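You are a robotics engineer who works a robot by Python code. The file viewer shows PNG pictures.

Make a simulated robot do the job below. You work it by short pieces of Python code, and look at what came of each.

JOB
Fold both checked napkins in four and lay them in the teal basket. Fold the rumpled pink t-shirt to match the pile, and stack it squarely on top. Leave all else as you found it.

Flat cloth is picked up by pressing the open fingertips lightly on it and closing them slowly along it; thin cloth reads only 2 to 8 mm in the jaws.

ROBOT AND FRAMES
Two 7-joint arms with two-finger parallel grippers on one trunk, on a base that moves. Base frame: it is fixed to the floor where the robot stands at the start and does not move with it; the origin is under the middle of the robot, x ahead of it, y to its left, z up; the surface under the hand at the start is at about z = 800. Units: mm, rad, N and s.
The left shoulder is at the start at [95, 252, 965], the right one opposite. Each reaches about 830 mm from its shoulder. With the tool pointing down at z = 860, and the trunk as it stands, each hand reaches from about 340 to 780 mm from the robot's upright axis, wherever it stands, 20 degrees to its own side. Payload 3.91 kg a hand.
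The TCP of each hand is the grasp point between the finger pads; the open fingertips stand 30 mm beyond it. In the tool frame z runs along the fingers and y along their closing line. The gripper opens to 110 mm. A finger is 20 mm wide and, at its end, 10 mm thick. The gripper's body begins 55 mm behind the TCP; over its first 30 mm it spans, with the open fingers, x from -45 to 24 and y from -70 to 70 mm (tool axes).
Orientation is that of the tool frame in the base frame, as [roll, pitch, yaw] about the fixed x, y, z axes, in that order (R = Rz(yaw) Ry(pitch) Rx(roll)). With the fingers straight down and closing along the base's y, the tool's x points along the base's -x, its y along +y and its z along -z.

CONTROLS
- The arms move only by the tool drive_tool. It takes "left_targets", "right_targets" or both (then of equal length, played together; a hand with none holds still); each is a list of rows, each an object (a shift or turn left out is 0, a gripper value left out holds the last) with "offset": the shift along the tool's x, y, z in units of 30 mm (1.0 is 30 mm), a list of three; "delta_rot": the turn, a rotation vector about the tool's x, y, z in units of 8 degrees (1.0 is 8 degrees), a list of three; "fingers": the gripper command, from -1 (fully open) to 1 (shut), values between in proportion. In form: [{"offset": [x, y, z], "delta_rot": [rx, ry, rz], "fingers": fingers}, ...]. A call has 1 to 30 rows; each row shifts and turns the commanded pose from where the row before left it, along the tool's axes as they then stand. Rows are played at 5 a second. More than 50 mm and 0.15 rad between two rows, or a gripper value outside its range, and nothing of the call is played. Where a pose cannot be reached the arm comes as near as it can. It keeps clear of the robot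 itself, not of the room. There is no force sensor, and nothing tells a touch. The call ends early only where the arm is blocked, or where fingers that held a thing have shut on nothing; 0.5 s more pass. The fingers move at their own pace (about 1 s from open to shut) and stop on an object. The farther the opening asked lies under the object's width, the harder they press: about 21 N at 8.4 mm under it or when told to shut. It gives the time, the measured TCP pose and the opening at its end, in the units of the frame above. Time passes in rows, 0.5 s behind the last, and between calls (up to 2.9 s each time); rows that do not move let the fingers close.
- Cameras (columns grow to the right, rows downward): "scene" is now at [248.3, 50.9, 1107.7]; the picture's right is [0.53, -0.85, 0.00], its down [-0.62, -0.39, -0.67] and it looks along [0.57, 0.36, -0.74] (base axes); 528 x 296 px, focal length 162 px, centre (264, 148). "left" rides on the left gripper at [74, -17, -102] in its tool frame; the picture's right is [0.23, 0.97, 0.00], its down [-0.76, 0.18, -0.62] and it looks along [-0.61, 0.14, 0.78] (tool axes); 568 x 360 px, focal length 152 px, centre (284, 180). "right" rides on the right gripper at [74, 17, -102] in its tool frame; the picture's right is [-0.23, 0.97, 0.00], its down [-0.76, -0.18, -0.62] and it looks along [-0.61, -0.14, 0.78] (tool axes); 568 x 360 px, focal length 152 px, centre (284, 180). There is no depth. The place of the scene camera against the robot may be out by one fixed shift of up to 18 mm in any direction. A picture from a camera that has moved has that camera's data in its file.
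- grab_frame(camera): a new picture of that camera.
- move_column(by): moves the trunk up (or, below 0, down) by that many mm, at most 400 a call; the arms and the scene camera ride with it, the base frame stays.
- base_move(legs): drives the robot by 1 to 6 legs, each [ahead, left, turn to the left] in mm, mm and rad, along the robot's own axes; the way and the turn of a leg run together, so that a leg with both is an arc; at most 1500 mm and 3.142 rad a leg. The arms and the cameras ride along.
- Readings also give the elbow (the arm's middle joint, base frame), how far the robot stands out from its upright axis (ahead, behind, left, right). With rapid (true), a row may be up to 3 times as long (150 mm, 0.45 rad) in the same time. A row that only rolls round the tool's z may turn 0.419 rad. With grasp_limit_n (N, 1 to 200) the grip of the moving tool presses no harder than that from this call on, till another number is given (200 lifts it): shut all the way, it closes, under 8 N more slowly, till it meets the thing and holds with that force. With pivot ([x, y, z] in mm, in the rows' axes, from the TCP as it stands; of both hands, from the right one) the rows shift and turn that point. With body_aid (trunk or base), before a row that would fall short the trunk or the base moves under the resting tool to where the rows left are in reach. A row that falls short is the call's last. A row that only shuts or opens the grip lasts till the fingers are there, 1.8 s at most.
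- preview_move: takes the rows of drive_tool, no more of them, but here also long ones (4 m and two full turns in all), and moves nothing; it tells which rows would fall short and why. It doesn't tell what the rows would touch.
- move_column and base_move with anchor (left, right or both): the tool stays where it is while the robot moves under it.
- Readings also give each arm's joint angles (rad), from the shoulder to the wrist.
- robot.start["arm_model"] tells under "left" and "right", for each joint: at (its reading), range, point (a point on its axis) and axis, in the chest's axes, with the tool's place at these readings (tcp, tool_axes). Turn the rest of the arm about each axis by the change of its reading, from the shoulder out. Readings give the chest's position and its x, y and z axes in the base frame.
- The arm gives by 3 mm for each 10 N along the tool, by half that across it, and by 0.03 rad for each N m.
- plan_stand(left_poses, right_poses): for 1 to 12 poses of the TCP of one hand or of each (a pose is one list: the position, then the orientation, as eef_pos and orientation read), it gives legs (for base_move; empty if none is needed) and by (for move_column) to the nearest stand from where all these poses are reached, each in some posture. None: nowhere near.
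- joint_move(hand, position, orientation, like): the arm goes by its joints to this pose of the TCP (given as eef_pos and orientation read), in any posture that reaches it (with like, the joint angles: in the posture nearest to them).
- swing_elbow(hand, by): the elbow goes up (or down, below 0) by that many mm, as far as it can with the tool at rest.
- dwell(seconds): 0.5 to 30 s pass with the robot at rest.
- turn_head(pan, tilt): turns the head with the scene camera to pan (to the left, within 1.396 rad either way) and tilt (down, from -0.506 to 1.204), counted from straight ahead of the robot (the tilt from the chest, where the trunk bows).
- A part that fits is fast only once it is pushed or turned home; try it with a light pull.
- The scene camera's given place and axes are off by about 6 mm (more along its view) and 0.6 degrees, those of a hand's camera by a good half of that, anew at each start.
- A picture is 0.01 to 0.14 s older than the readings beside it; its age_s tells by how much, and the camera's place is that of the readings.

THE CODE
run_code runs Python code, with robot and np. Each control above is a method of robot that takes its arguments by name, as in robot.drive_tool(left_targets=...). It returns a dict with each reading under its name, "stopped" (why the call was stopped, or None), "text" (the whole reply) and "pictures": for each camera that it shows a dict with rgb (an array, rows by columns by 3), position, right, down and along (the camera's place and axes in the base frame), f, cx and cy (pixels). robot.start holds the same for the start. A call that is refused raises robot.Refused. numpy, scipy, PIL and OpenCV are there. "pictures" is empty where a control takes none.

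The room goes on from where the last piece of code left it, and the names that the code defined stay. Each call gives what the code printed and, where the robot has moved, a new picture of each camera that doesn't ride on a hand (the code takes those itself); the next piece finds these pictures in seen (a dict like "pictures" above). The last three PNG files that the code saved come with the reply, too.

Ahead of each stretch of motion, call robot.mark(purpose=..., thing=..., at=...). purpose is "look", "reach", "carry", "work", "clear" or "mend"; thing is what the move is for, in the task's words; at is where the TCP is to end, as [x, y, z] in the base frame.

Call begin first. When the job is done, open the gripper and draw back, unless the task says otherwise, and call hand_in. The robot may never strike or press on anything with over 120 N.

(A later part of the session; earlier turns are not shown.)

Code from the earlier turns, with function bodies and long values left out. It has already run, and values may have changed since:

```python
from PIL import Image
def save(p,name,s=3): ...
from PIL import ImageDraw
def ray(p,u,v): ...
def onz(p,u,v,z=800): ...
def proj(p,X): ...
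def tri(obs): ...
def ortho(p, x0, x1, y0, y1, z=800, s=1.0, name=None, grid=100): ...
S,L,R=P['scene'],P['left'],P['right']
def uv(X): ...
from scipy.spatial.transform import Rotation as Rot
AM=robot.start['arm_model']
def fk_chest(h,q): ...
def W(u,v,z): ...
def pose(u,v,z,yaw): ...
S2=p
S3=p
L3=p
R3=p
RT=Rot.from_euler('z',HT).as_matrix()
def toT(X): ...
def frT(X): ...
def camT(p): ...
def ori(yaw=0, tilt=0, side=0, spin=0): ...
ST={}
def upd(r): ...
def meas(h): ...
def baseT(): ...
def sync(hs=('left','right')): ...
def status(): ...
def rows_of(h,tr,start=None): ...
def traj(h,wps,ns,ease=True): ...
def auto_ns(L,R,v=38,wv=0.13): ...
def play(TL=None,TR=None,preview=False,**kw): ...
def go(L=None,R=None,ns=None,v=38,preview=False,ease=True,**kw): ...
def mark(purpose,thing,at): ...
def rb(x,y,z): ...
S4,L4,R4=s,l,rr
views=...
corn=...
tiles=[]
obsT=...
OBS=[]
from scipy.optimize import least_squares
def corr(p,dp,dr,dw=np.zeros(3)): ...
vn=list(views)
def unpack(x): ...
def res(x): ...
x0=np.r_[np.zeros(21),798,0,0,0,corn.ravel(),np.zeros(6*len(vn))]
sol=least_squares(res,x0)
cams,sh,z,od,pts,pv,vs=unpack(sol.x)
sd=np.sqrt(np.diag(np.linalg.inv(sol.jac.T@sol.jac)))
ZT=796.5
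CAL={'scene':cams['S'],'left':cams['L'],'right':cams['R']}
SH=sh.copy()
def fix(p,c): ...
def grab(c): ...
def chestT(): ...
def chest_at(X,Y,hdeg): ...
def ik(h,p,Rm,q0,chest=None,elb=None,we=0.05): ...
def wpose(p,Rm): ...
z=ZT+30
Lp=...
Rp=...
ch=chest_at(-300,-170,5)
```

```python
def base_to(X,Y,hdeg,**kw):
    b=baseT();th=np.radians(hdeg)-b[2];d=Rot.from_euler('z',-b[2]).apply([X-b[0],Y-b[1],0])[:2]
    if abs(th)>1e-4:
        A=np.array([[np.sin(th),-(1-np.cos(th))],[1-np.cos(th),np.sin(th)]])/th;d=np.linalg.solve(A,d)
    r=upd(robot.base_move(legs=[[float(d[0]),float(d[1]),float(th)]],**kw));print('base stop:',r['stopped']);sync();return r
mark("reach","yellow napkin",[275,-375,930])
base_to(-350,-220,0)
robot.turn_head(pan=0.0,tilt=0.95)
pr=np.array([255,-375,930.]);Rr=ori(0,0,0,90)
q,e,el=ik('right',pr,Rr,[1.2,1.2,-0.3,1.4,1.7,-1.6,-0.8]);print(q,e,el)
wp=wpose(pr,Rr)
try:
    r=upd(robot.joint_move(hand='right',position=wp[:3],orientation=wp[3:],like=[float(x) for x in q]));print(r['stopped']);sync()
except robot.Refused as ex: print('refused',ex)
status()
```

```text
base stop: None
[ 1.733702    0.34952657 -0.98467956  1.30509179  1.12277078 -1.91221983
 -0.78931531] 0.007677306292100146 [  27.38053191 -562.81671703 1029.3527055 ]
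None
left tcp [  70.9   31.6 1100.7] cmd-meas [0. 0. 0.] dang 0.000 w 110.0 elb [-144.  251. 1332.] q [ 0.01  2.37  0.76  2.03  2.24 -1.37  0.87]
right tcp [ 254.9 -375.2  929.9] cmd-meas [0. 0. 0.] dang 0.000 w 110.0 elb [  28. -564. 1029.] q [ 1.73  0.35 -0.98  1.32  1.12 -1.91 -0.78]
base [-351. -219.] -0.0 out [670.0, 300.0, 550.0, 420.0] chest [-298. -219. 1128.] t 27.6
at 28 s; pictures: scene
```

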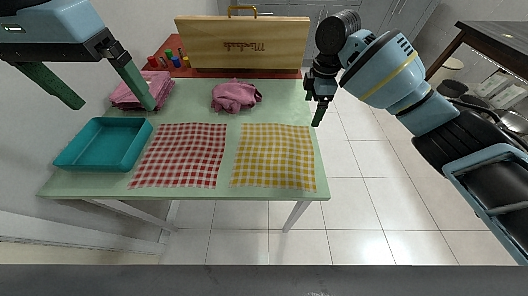

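```python
mark("reach","yellow napkin",[283,-150,ZT+30])
yw=-3
Lw=[([200,-70,990],ori(0,0,0,-55),70),([284,-150,870],ori(0,0,0,-90+yw),42)]
Rw=[([265,-375,905],ori(0,0,0,90+yw),70),([273,-373,870],ori(0,0,0,90+yw),42)]
r=go(Lw,Rw,preview=True)
if 'every row' in r['text']:
    go(Lw,Rw);status()
    l=grab('left');rr=grab('right');s=grab('scene');save(l,'l.png',2);save(rr,'r.png',2)
    a=ortho(l,150,400,-300,-50,ZT+2,2.5,grid=50);b=ortho(rr,150,400,-480,-230,ZT+2,2.5,grid=50)
    Image.fromarray(np.hstack([a,b])).save('o.png')
```

```text
PREVIEW left hand would fall short: row 8, 9, 10, 11, 12, 13, 14 (row 8: joint 2 at its end (1 is at the shoulder); short by 17.0 mm and 0.07 rad; another posture of the arm reaches the last pose; with body_aid the robot looks for a place from which the rows are in reach)
at 28 s; pictures: scene
```

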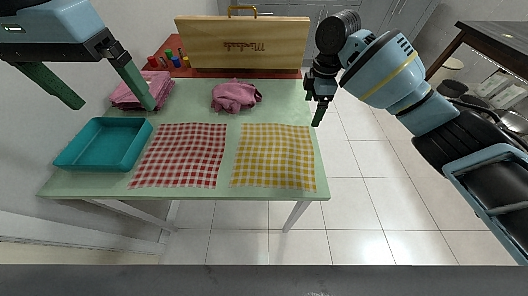

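```python
mark("reach","yellow napkin",[270,-150,930])
base_to(-350,-320,0,anchor='right')
pl=np.array([265,-145,930.]);Rl=ori(0,0,0,-90+yw)
q,e,el=ik('left',pl,Rl,[1.7,0.35,-1,1.3,1.1,-1.9,-0.8]);print(q,e,el)
def jm(h,p,Rm,q):
    wp=wpose(p,Rm)
    r=upd(robot.joint_move(hand=h,position=wp[:3],orientation=wp[3:],like=[float(x) for x in q]));print('jm stop:',r['stopped']);sync([h]);return r
jm('left',pl,Rl,q);status()
Lw=[([284,-150,865],ori(0,0,0,-90+yw),42)]
Rw=[([273,-373,865],ori(0,0,0,90+yw),42)]
r=go(Lw,Rw,ns=[4],preview=True)
if 'every row' in r['text']:
    go(Lw,Rw,ns=[4]);status()
    l=grab('left');rr=grab('right');s=grab('scene');save(l,'l.png',2);save(rr,'r.png',2)
    a=ortho(l,150,400,-300,-50,ZT+2,2.5,grid=50);b=ortho(rr,150,400,-480,-230,ZT+2,2.5,grid=50)
    Image.fromarray(np.hstack([a,b])).save('o.png')
```

```text
base stop: None
[ 1.74021744  0.3760084  -0.97905383  1.27473048  1.1219818  -1.90232283
 -0.89105854] 0.0007580656962203426 [  27.87583372   31.98087707 1032.34159265]
jm stop: None
left tcp [ 264.7 -144.6  930.5] cmd-meas [0. 0. 0.] dang 0.000 w 110.0 elb [  29.   38. 1041.] q [ 1.77  0.4  -1.04  1.28  1.18 -1.87 -0.87]
right tcp [ 255.4 -373.   929.7] cmd-meas [ 0.1 -0.  -0.1] dang 0.000 w 110.0 elb [  45. -581. 1038.] q [ 1.78  0.11 -1.02  1.14  1.07 -1.89 -0.7 ]
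base [-348. -321.] -0.1 out [680.0, 300.0, 440.0, 340.0] chest [-297. -319. 1128.] t 35.2
PREVIEW every row is in reach
left tcp [ 284.1 -150.1  864. ] cmd-meas [-0.1  0.1  1. ] dang 0.004 w 41.8 elb [  30.   22. 1028.] q [ 1.75  0.35 -1.17  1.12  1.18 -1.7  -0.94]
right tcp [ 272.3 -372.9  865.6] cmd-meas [ 0.7 -0.1 -0.6] dang 0.005 w 42.2 elb [  40. -573. 1023.] q [ 1.74  0.09 -1.12  1.    1.06 -1.73 -0.72]
base [-348. -321.] -0.1 out [690.0, 300.0, 420.0, 330.0] chest [-297. -319. 1127.] t 36.5
at 36 s; pictures: scene, l.png, r.png, o.png
```

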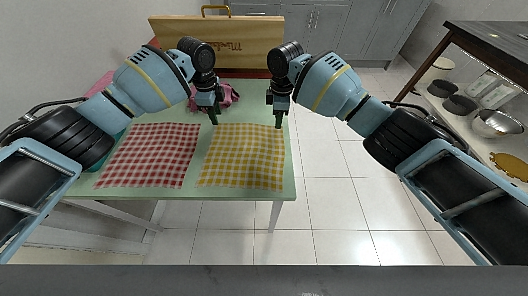

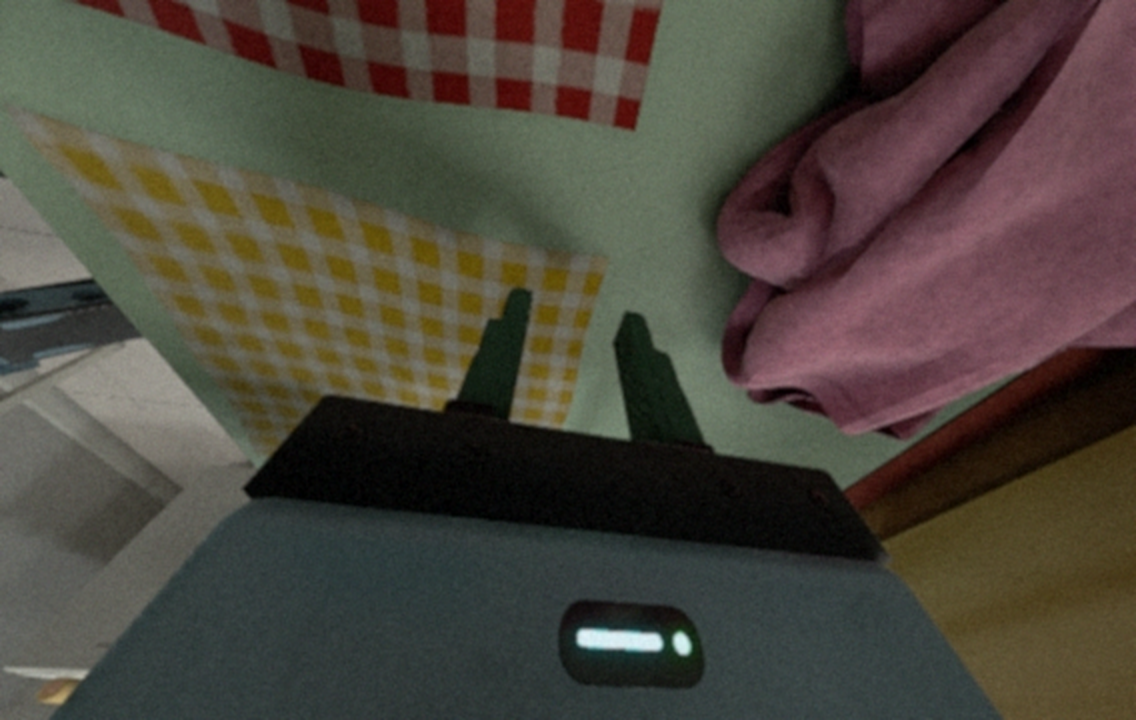

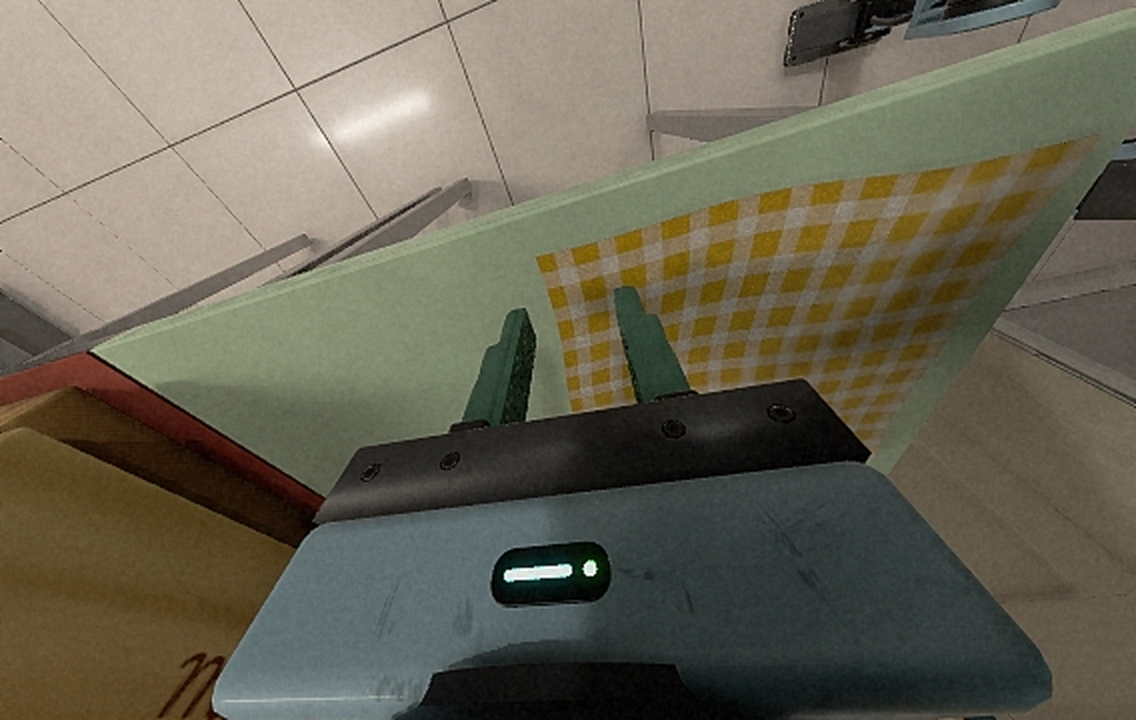

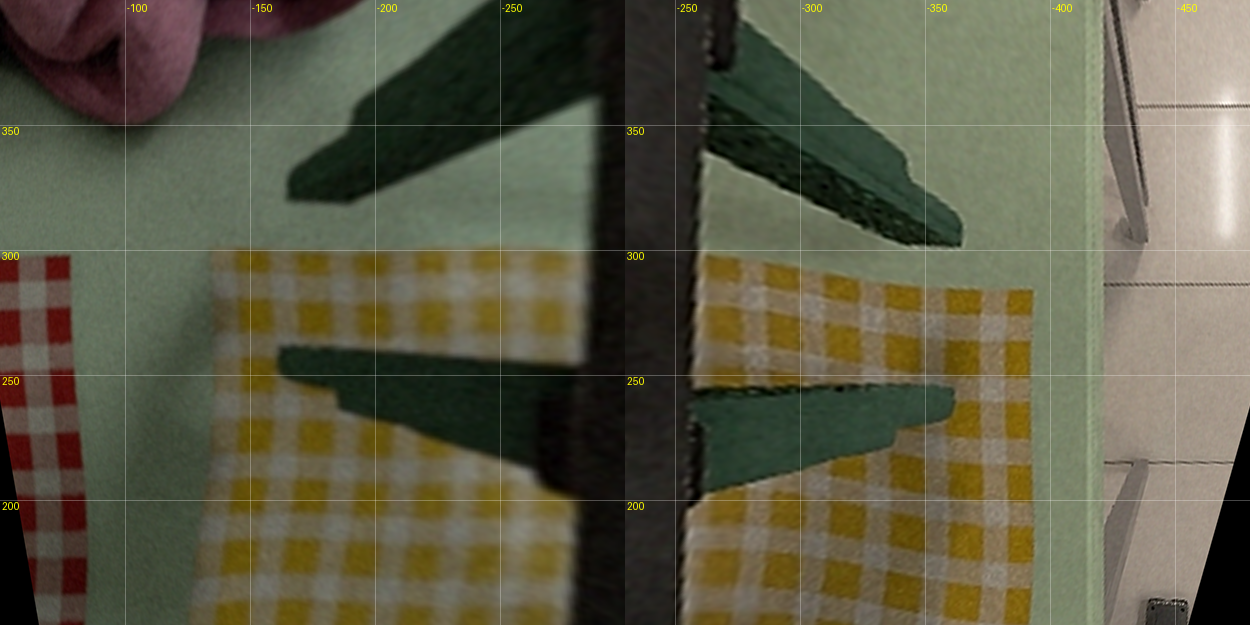

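```python
def tips(h,w=None):
    p,Rm=meas(h);w=ST[h+'_grip_width'] if w is None else w
    return np.array([p+Rm@[x,s*(w/2+t),30] for s in(-1,1) for x in(-10,10) for t in(0,10)])
def crop(p,c,half,name=None,s=6,pts=None,rot=0,gain=1.0):
    u=proj(p,c)[0];x0=int(u[0]-half[0]);y0=int(u[1]-half[1])
    I=Image.fromarray(np.clip(p['rgb']*gain,0,255).astype(np.uint8)).crop((x0,y0,x0+2*half[0],y0+2*half[1])).resize((2*half[0]*s,2*half[1]*s),Image.BICUBIC)
    if pts is not None:
        D=ImageDraw.Draw(I)
        for a in proj(p,pts)[0]:x,y=(a-[x0,y0])*s;D.ellipse([x-2,y-2,x+2,y+2],fill=(255,0,255))
    if rot:I=I.rotate(rot,expand=True)
    if name:I.save(name)
    return I
def hcat(ims,name):
    H=max(i.height for i in ims);O=Image.new('RGB',(sum(i.width for i in ims),H));x=0
    for i in ims:O.paste(i,(x,0));x+=i.width
    O.save(name);return O
go([([284,-149,838],),([284,-149,823],)],[([268,-379,838],),([268,-379,823],)],ns=[2,3]);status()
l=grab('left');rr=grab('right')
hcat([crop(l,tips('left').mean(0),(65,55),pts=tips('left'),gain=1.3),crop(rr,tips('right').mean(0),(65,55),pts=tips('right'),gain=1.2)],'o.png')
```

```text
left tcp [ 283.8 -149.5  827.4] cmd-meas [ 0.2  0.5 -4.4] dang 0.003 w 41.4 elb [  26.   18. 1012.] q [ 1.7   0.34 -1.18  1.08  1.14 -1.63 -0.96]
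right tcp [ 268.  -378.7  830.9] cmd-meas [ 0.  -0.3 -7.9] dang 0.003 w 42.2 elb [  34. -577. 1004.] q [ 1.68  0.1  -1.13  1.    1.03 -1.67 -0.73]
base [-348. -321.] -0.1 out [690.0, 300.0, 420.0, 340.0] chest [-299. -319. 1128.] t 37.8
at 38 s; pictures: scene, o.png
```

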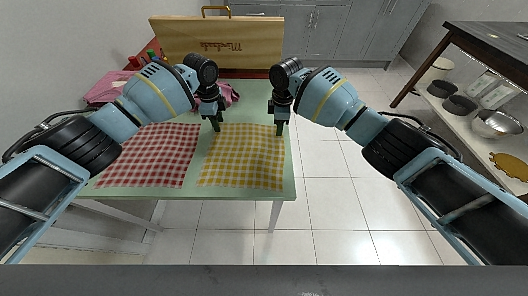

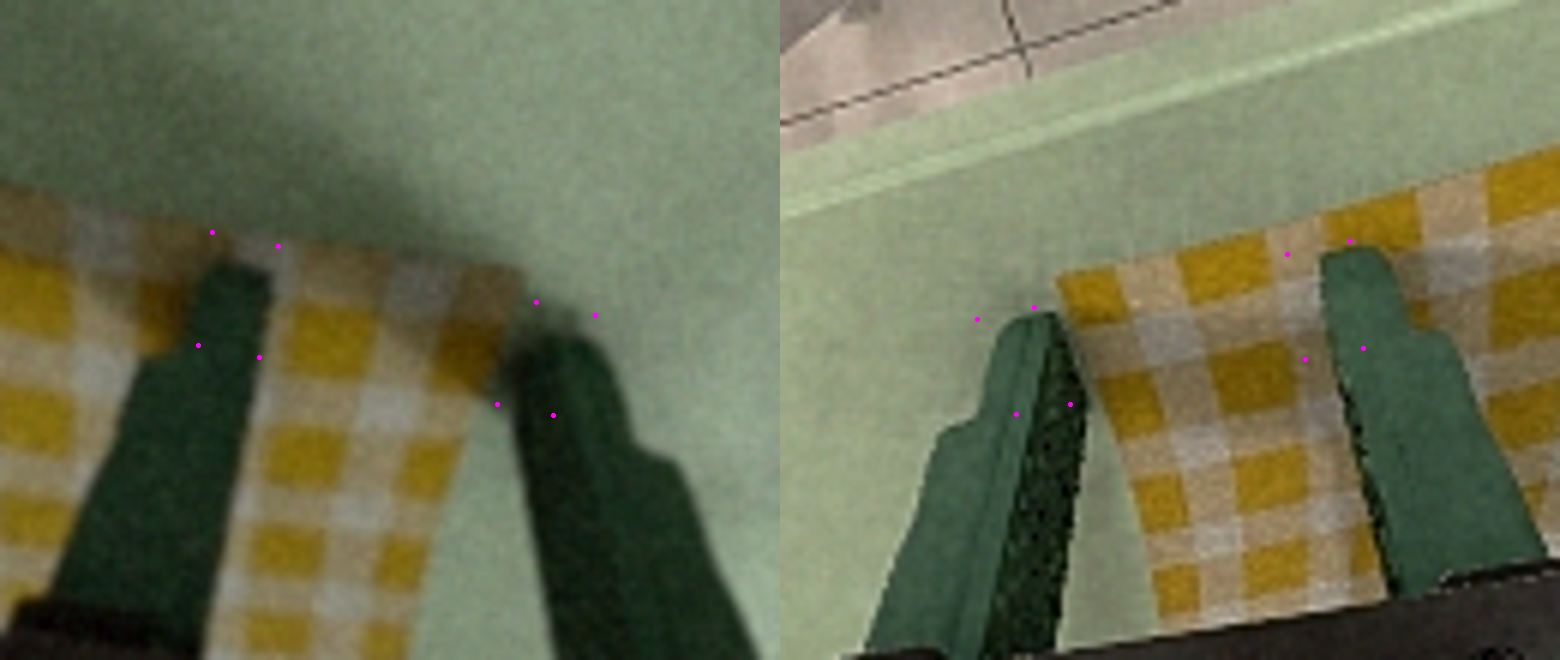

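```python
ZC={'left':827.4,'right':830.9}
FT=[('left',robot.grab_frame(camera='left')['pictures']['left'],meas('left'),ST['left_grip_width']),('right',robot.grab_frame(camera='right')['pictures']['right'],meas('right'),ST['right_grip_width'])]
mark("work","yellow napkin",[284,-149,826])
go([([284,-149,825.6],None,42),(None,None,0),(None,None,0)],[([268,-379,829.1],None,42),(None,None,0),(None,None,0)],ns=[1,9,2],ease=False);status()
l=grab('left');rr=grab('right')
hcat([crop(l,tips('left').mean(0),(65,55),gain=1.3),crop(rr,tips('right').mean(0),(65,55),gain=1.2)],'o.png')
```

```text
left tcp [ 284.3 -149.9  827.5] cmd-meas [-0.3  0.9 -1.9] dang 0.004 w 2.0 elb [  26.   18. 1012.] q [ 1.7   0.34 -1.18  1.08  1.14 -1.63 -0.96]
right tcp [ 267.8 -378.6  831.1] cmd-meas [ 0.2 -0.4 -2. ] dang 0.006 w 2.0 elb [  34. -578. 1004.] q [ 1.68  0.1  -1.13  1.01  1.03 -1.68 -0.72]
base [-348. -321.] -0.1 out [690.0, 300.0, 420.0, 340.0] chest [-298. -318. 1127.] t 41.9
at 42 s; pictures: scene, o.png
```

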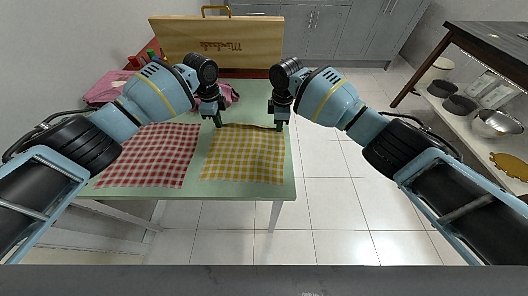

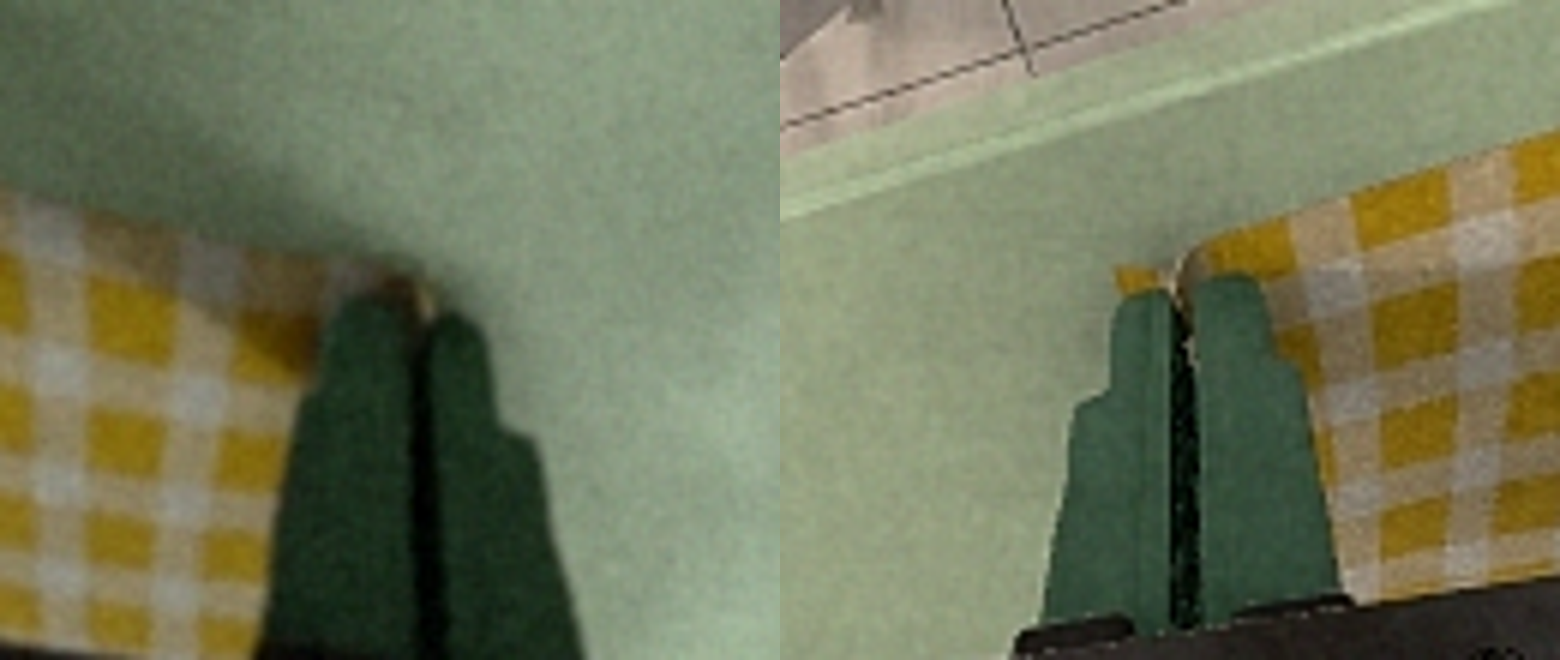

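```python
def tip(p,Rm,w=None): return (np.array(p,float)-30*Rm[:,2],Rm,w)
s=grab('scene');a=ortho(s,0,330,-430,-90,ZT+1,2,grid=50)
ZS={'left':ZC['left']-30,'right':ZC['right']-30}
mark("work","yellow napkin",[90,-140,840])
def arc(h,p0,p1,H,fs,tilts,sp,zend=12):
    o=[]
    for f,t in zip(fs,tilts):
        a=np.pi*f;q=np.array(p0)+(np.array(p1)-np.array(p0))*(1-np.cos(a))/2
        o.append(tip([q[0],q[1],ZS[h]+H*np.sin(a)+zend*f],ori(yw,t,0,sp)))
    return o
Lw=arc('left',[284,-149],[102,-138],72,[.15,.35,.5,.65,.8],[3,10,16,22,27],-90)
Rw=arc('right',[268,-379],[87,-368],72,[.15,.35,.5,.65,.8],[3,10,16,22,27],90)
r=go(Lw,Rw,ns=[3,3,2,2,2],preview=True)
if 'every row' in r['text']:
    go(Lw,Rw,ns=[3,3,2,2,2]);status()
    l=grab('left');rr=grab('right');s=grab('scene');hcat([Image.fromarray(l['rgb']).resize((852,540)),Image.fromarray(rr['rgb']).resize((852,540))],'h.png')
    hcat([a,ortho(s,0,330,-430,-90,ZT+1,2,grid=50)],'o.png')
```

```text
PREVIEW every row is in reach
left tcp [ 105.7 -138.9  876.5] cmd-meas [ 0.1  0.6 -0.4] dang 0.004 w 2.0 elb [-66. 158. 993.] q [ 1.49  0.82 -1.19  2.31  0.79 -1.64 -0.31]
right tcp [  90.4 -368.   879.4] cmd-meas [ 0.3 -0.3  0.2] dang 0.001 w 2.0 elb [  19. -669. 1009.] q [ 1.7   0.39 -1.45  2.15  0.8  -1.8   0.1 ]
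base [-348. -321.] -0.1 out [480.0, 300.0, 550.0, 410.0] chest [-297. -319. 1128.] t 44.8
at 45 s; pictures: scene, h.png, o.png
```

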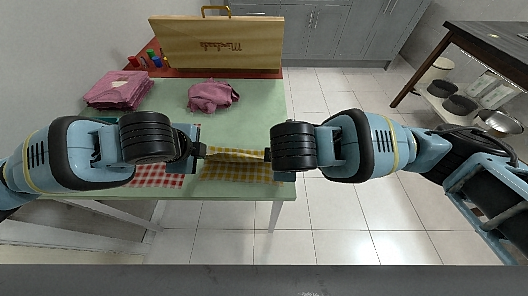

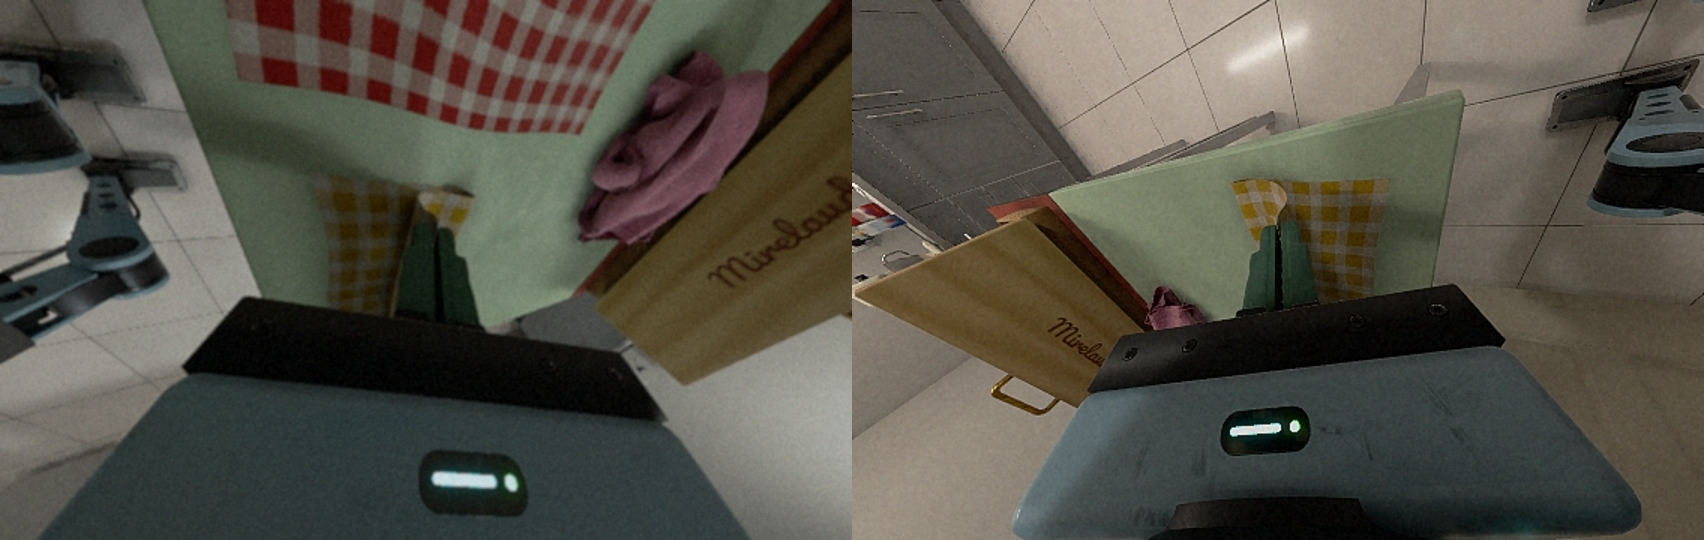

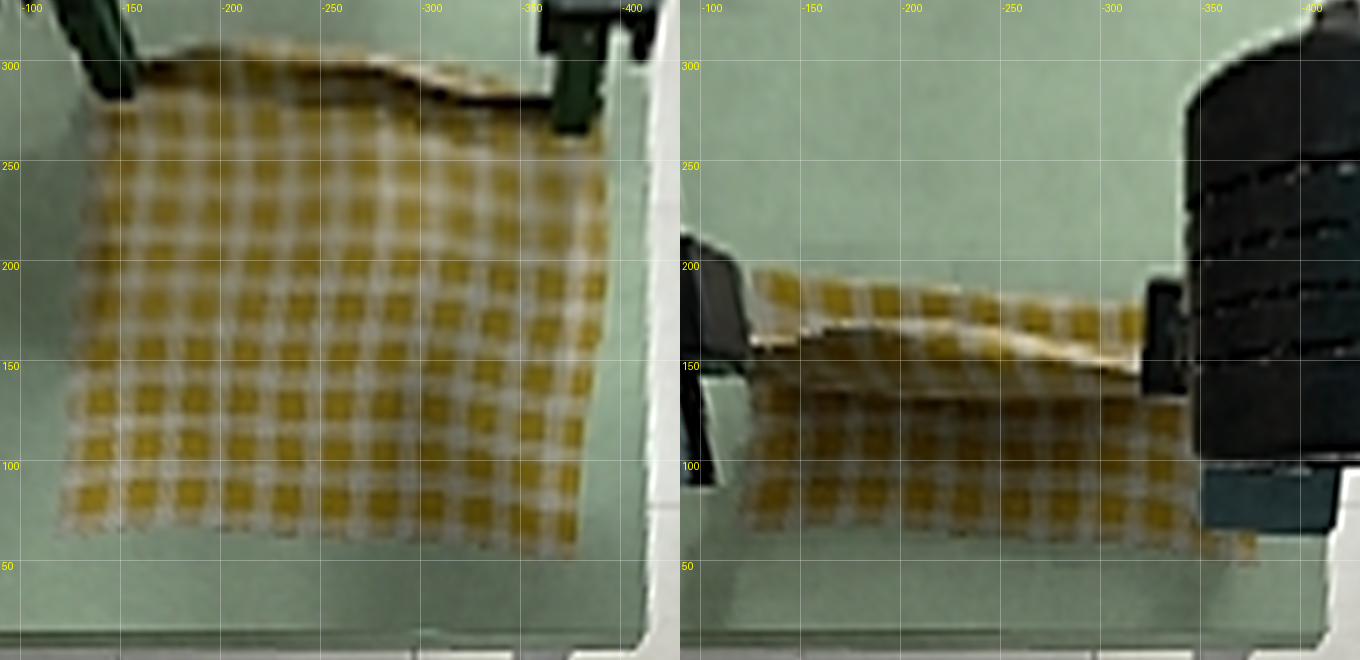

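```python
def tool_cam(p,pose):
    P_,Rm=pose;q=dict(p);q['position']=Rm.T@(p['position']-P_)
    for k in['right','down','along']:q[k]=Rm.T@p[k]
    return q
TC={h:tool_cam(camT(p),ps) for h,p,ps,w in FT}
FO=[]
for (h,p,ps,w),seenp in zip(FT,[[(272,270),(535,332)],[(275,310),(540,250)]]):
    pc=fix(camT(p),h);P_,Rm=ps
    print(h,TC[h]['position'])
    for sgn,sp in zip((-1,1),seenp):
        pred={'left':[(278,246),(536,302)],'right':[(255,308),(507,255)]}[h][(sgn+1)//2]
        u=proj(pc,P_+Rm@[10,sgn*w/2,30])[0]+(np.array(sp)-pred)/6
        FO.append((h,[10,sgn*w/2,30],u))
FO+=[('left',[10,-55,30],np.array([683,412])/3),('left',[10,55,30],np.array([1035,490])/3),('right',[10,55,30],np.array([1031,408])/3),('right',[10,-55,30],np.array([700,485])/3)]
def res2(x):
    r=list(res(x[:-3]));cams=unpack(x[:-3])[0]
    for h,X,u in FO:
        X=np.array(X,float)+[x[-3],np.sign(X[1])*x[-2],x[-1]]
        r+=list((proj(corr(TC[h],*cams[h[0].upper()]),X)[0]-u)/0.6)
    r+=list(x[-3:]/1.5)+[(x[21]-799)/2.5]
    return np.array(r)
sol=least_squares(res2,np.r_[sol.x[:len(x0)],0,0,0]);cams,sh,z,od,pts,pv,vs=unpack(sol.x[:-3])
print(cams,sh,z,sol.x[-3:],(sol.fun[-20:-4]*0.6).round(1))
CAL={'scene':cams['S'],'left':cams['L'],'right':cams['R']};SH=sh.copy();ZT=798.5
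l=grab('left');rr=grab('right');s=grab('scene')
hcat([ortho(l,20,230,-260,-90,ZS['left']+1,3,grid=20),ortho(rr,20,230,-420,-250,ZS['right']+1,3,grid=20),ortho(s,20,230,-400,-90,ZT+1,2,grid=50)],'o.png')
```

```text
left [  73.24310873  -16.81103069 -101.52707161]
right [  73.70598225   17.4950033  -102.84567585]
{'S': (array([ 0.5177466 ,  1.24159687, -2.94762939]), array([ 0.00224097,  0.00569775, -0.00686825])), 'L': (array([-1.57685701, -2.18473936,  1.46606918]), array([-0.00245368, -0.0095064 , -0.0014755 ])), 'R': (array([-3.77577653,  0.39071294, -3.83942476]), array([-0.0009777 ,  0.00289114,  0.00041273]))} [ 0.62077684 -0.73557743 -6.74678305] 796.4518582631047 [-1.10506266  0.88913302 -0.90259744] [-0.1  0.5  0.9 -0.2  0.7  0.1  0.2  0.8  0.2  0.2 -0.7 -1.   0.   0.7
 -1.4 -1.5]
at 45 s; pictures: o.png
```

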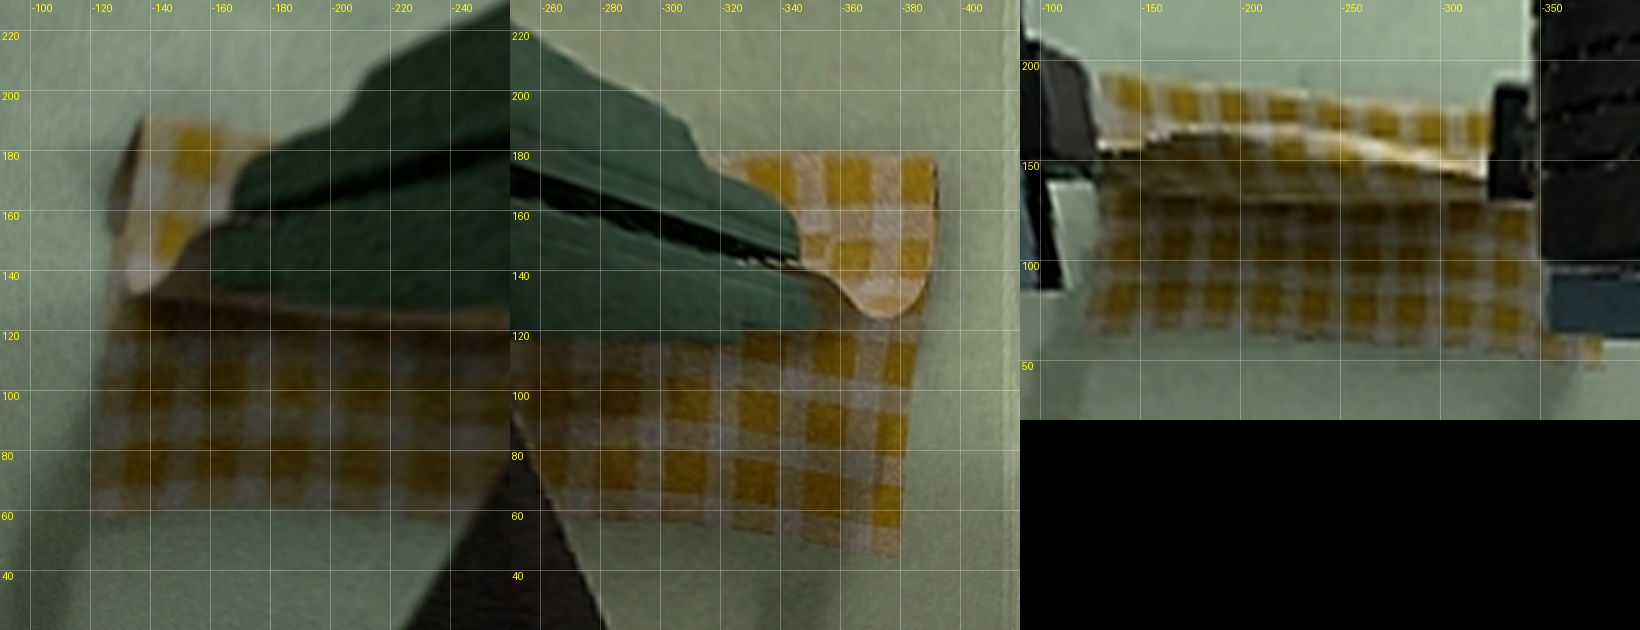

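```python
mark("work","yellow napkin",[80,-135,833])
Ol,Or=ori(yw,32,0,-90),ori(yw,32,0,90)
Lw=[tip([96,-135,ZS['left']+10],Ol),tip([94,-135,ZS['left']+14],Ol,16),tip([94,-135,ZS['left']+14],Ol,16)]
Rw=[tip([81,-368,ZS['right']+10],Or),tip([79,-368,ZS['right']+14],Or,16),tip([79,-368,ZS['right']+14],Or,16)]
go(Lw,Rw,ns=[3,2,1]);status()
l=grab('left');rr=grab('right')
hcat([crop(l,tips('left').mean(0),(65,55),gain=1.5),crop(rr,tips('right').mean(0),(65,55),gain=1.2)],'o.png')
mark("clear","yellow napkin",[30,-135,860])
Lw=[tip([62,-134,ZS['left']+16],Ol),tip([45,-133,ZS['left']+40],Ol)]
Rw=[tip([47,-367,ZS['right']+16],Or),tip([30,-366,ZS['right']+40],Or)]
r=go(Lw,Rw,ns=[3,2],preview=True)
if 'every row' in r['text']:
    go(Lw,Rw,ns=[3,2]);status()
    l=grab('left');rr=grab('right');s=grab('scene');hcat([Image.fromarray(l['rgb']).resize((852,540)),Image.fromarray(rr['rgb']).resize((852,540))],'h.png')
    hcat([ortho(l,20,230,-260,-90,ZS['left']+1,3,grid=20),ortho(rr,20,230,-420,-250,ZS['right']+1,3,grid=20),ortho(s,20,230,-400,-90,ZT+1,2,grid=50)],'o2.png')
```

```text
left tcp [  78.5 -134.4  837. ] cmd-meas [-0.4  0.2 -0.2] dang 0.007 w 16.3 elb [-95. 169. 973.] q [ 1.36  0.87 -1.28  2.39  0.53 -1.58 -0.24]
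right tcp [  63.1 -367.3  840.4] cmd-meas [-0.   0.1 -0.1] dang 0.003 w 15.5 elb [  10. -667.  982.] q [ 1.62  0.38 -1.58  2.22  0.59 -1.81  0.2 ]
base [-348. -321.] -0.1 out [460.0, 300.0, 560.0, 410.0] chest [-298. -319. 1128.] t 46.5
PREVIEW left hand would fall short: row 4, 5 (row 4: joint 4 at its end (1 is at the shoulder); short by 9.0 mm and 0.0 rad; the last pose is in reach with the trunk moved by 50.0 mm; with body_aid the robot looks for a place from which the rows are in reach)
at 47 s; pictures: scene, o.png
```

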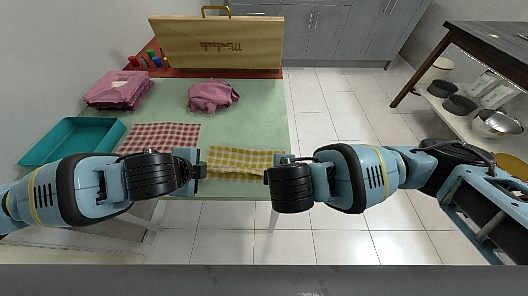

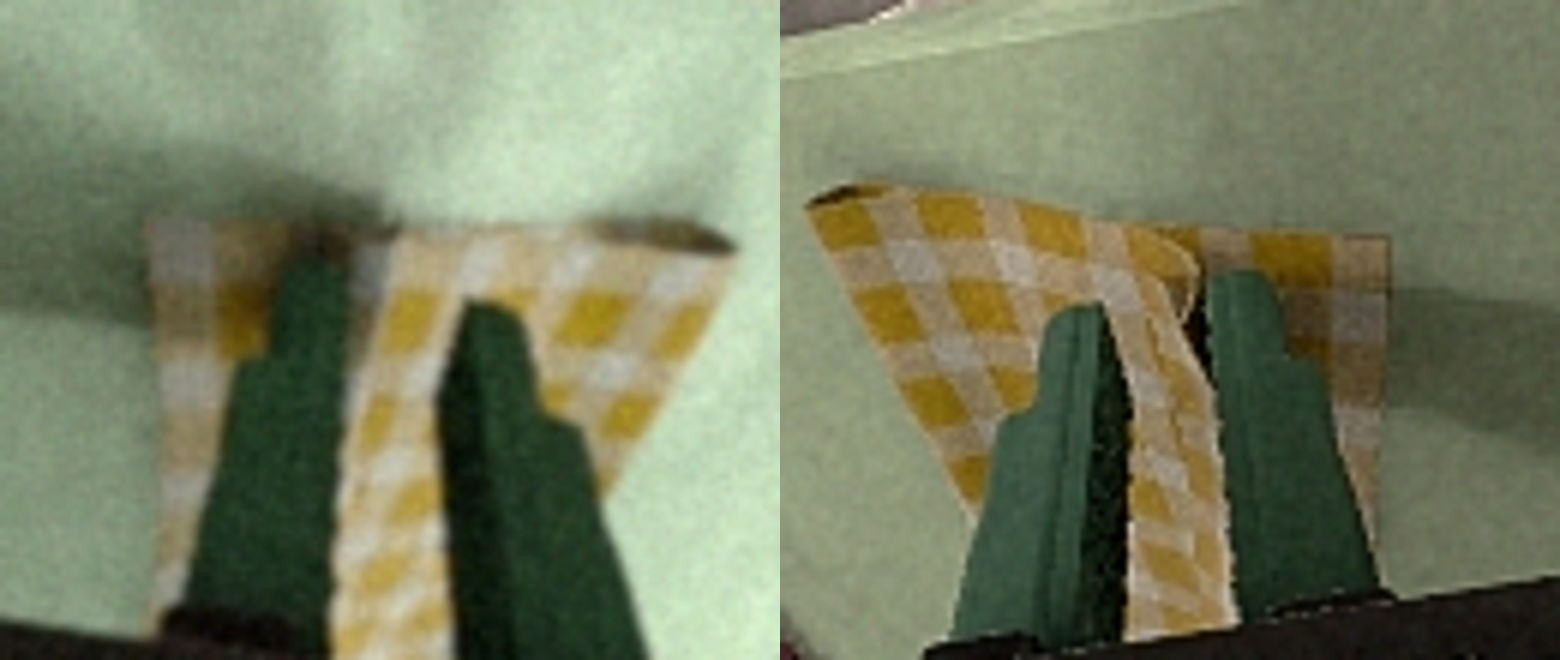

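```python
l=grab('left');rr=grab('right');s=grab('scene')
hcat([crop(l,tips('left').mean(0)+[0,-40,0],(90,80),gain=1.3,s=4),crop(rr,tips('right').mean(0)+[0,40,0],(90,80),gain=1.2,s=4)],'o.png')
crop(s,[110,-250,800],(50,30),'s.png',s=12)
```

```text
at 47 s; pictures: o.png, s.png
```

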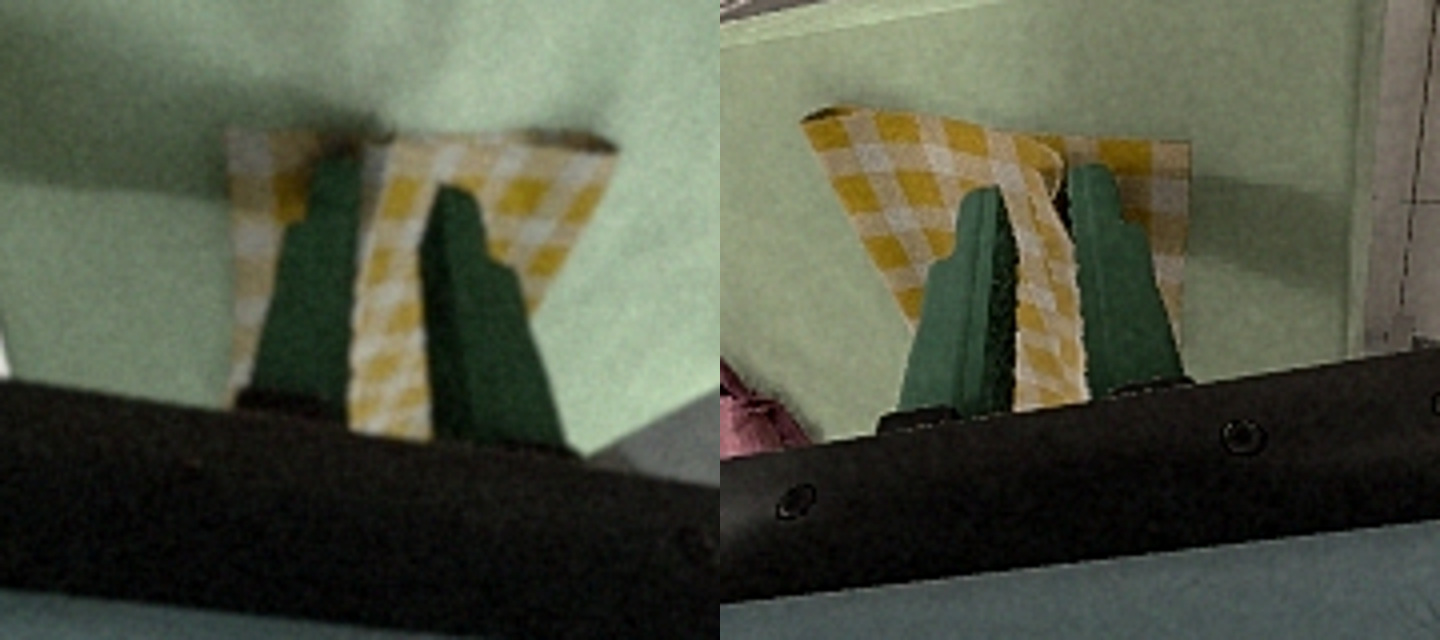

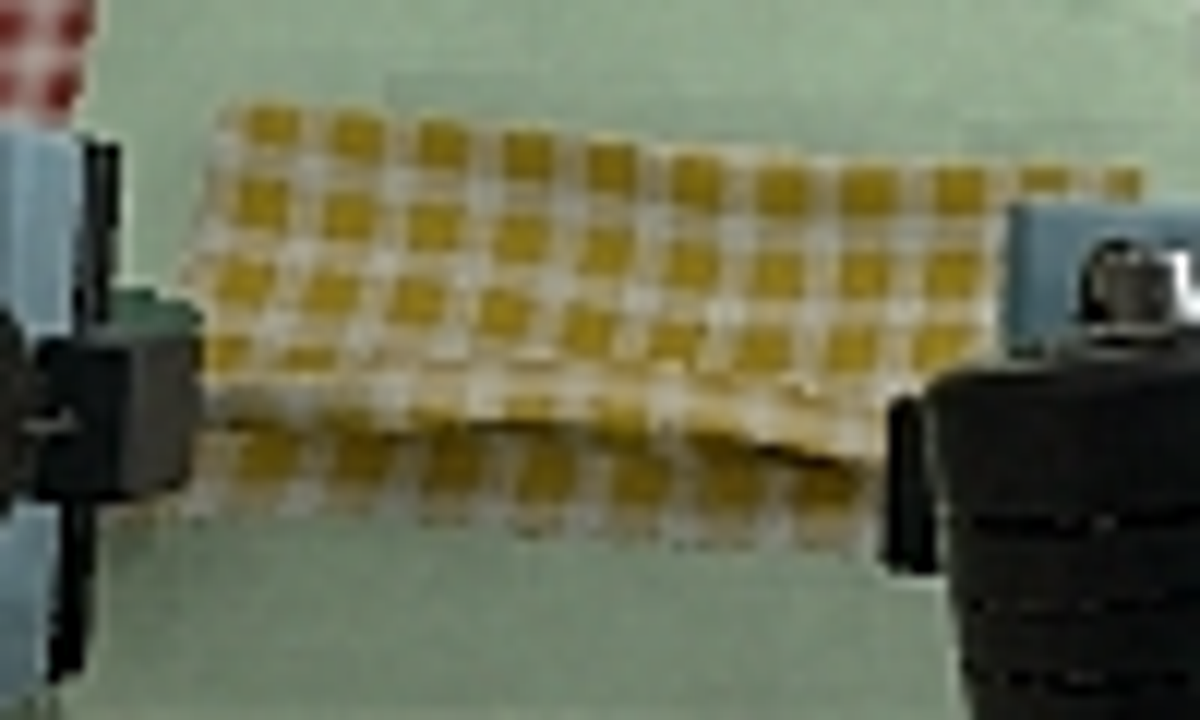

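```python
mark("clear","yellow napkin",[35,-135,880])
def O(t,sp):return ori(yw,t,0,sp)
Lw=[tip([96,-135,ZS['left']+9],O(12,-90)),tip([48,-133,ZS['left']+7],O(0,-90)),tip([38,-132,ZS['left']+50],O(0,-90))]
Rw=[tip([81,-368,ZS['right']+9],O(12,90)),tip([34,-366,ZS['right']+7],O(0,90)),tip([24,-366,ZS['right']+50],O(0,90))]
r=go(Lw,Rw,ns=[3,5,2],preview=True)
if 'every row' in r['text']:
    go(Lw,Rw,ns=[3,5,2]);status()
    l=grab('left');rr=grab('right');s=grab('scene');hcat([Image.fromarray(l['rgb']).resize((852,540)),Image.fromarray(rr['rgb']).resize((852,540))],'h.png')
    hcat([ortho(l,20,230,-260,-90,ZS['left']+1,3,grid=20),ortho(rr,20,230,-420,-250,ZS['right']+1,3,grid=20),ortho(s,20,230,-400,-90,ZT+1,2,grid=50)],'o2.png')
```

```text
PREVIEW every row is in reach
left tcp [  38.1 -132.5  877.4] cmd-meas [-0.1  0.5  0. ] dang 0.001 w 16.3 elb [ -55.  157. 1012.] q [ 1.58  0.82 -1.2   2.26  1.32 -1.78 -0.27]
right tcp [  23.8 -365.9  881.1] cmd-meas [ 0.2 -0.1 -0.2] dang 0.001 w 15.5 elb [  25. -672. 1026.] q [ 1.76  0.39 -1.42  2.11  1.34 -1.74  0.15]
base [-348. -321.] -0.1 out [450.0, 300.0, 550.0, 410.0] chest [-297. -319. 1128.] t 49.0
at 49 s; pictures: scene, h.png, o2.png
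```

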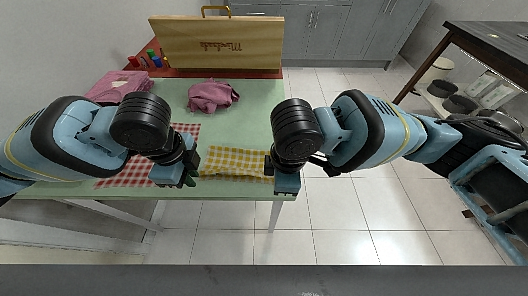

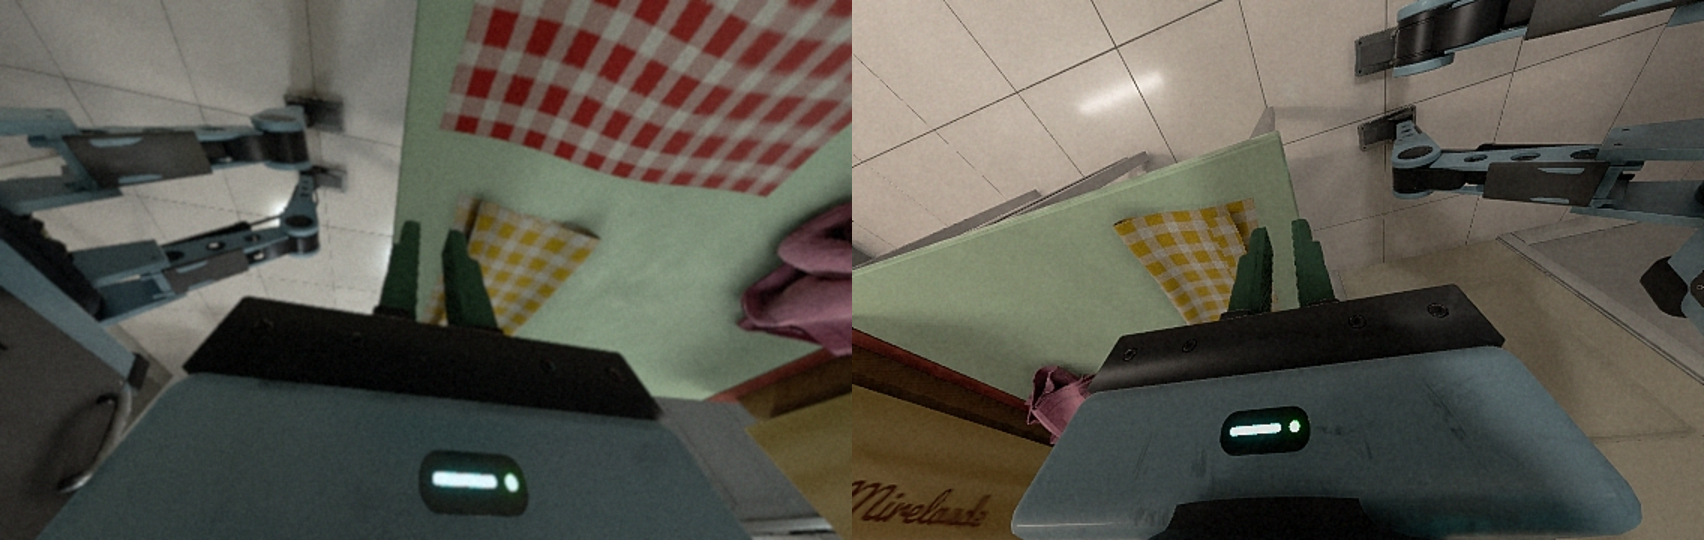

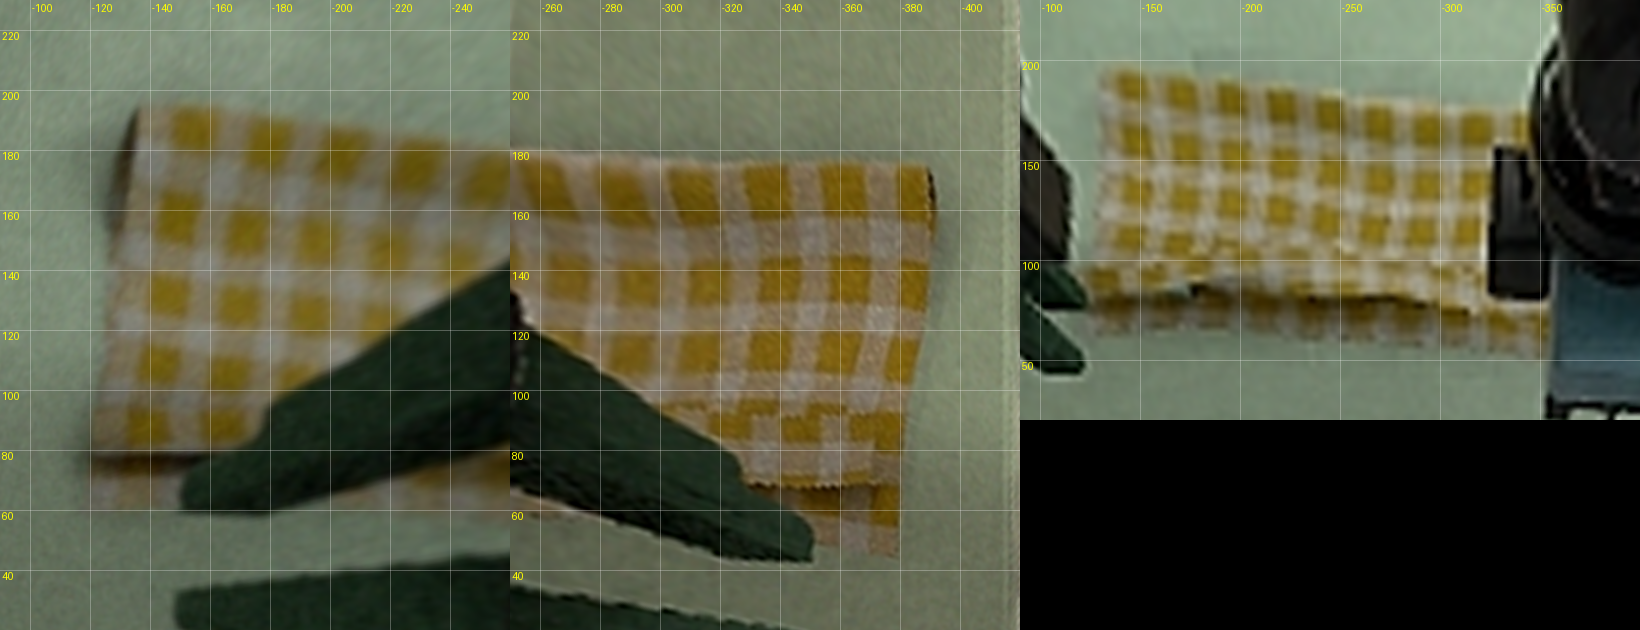

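```python
def grabn(c,n=6):
    ps=[grab(c) for _ in range(n)];p=dict(ps[0]);p['rgb']=np.mean([q['rgb'].astype(float) for q in ps],0).round().astype(np.uint8);return p
l=grabn('left');rr=grabn('right');s=grabn('scene');print(ST['clock'])
hcat([crop(l,[110,-160,800],(50,50),gain=1.5,s=8),crop(rr,[100,-340,800],(50,50),gain=1.3,s=8)],'o.png')
crop(s,[110,-250,800],(50,30),'s.png',s=12)
```

```text
49.0
at 49 s; pictures: o.png, s.png
```

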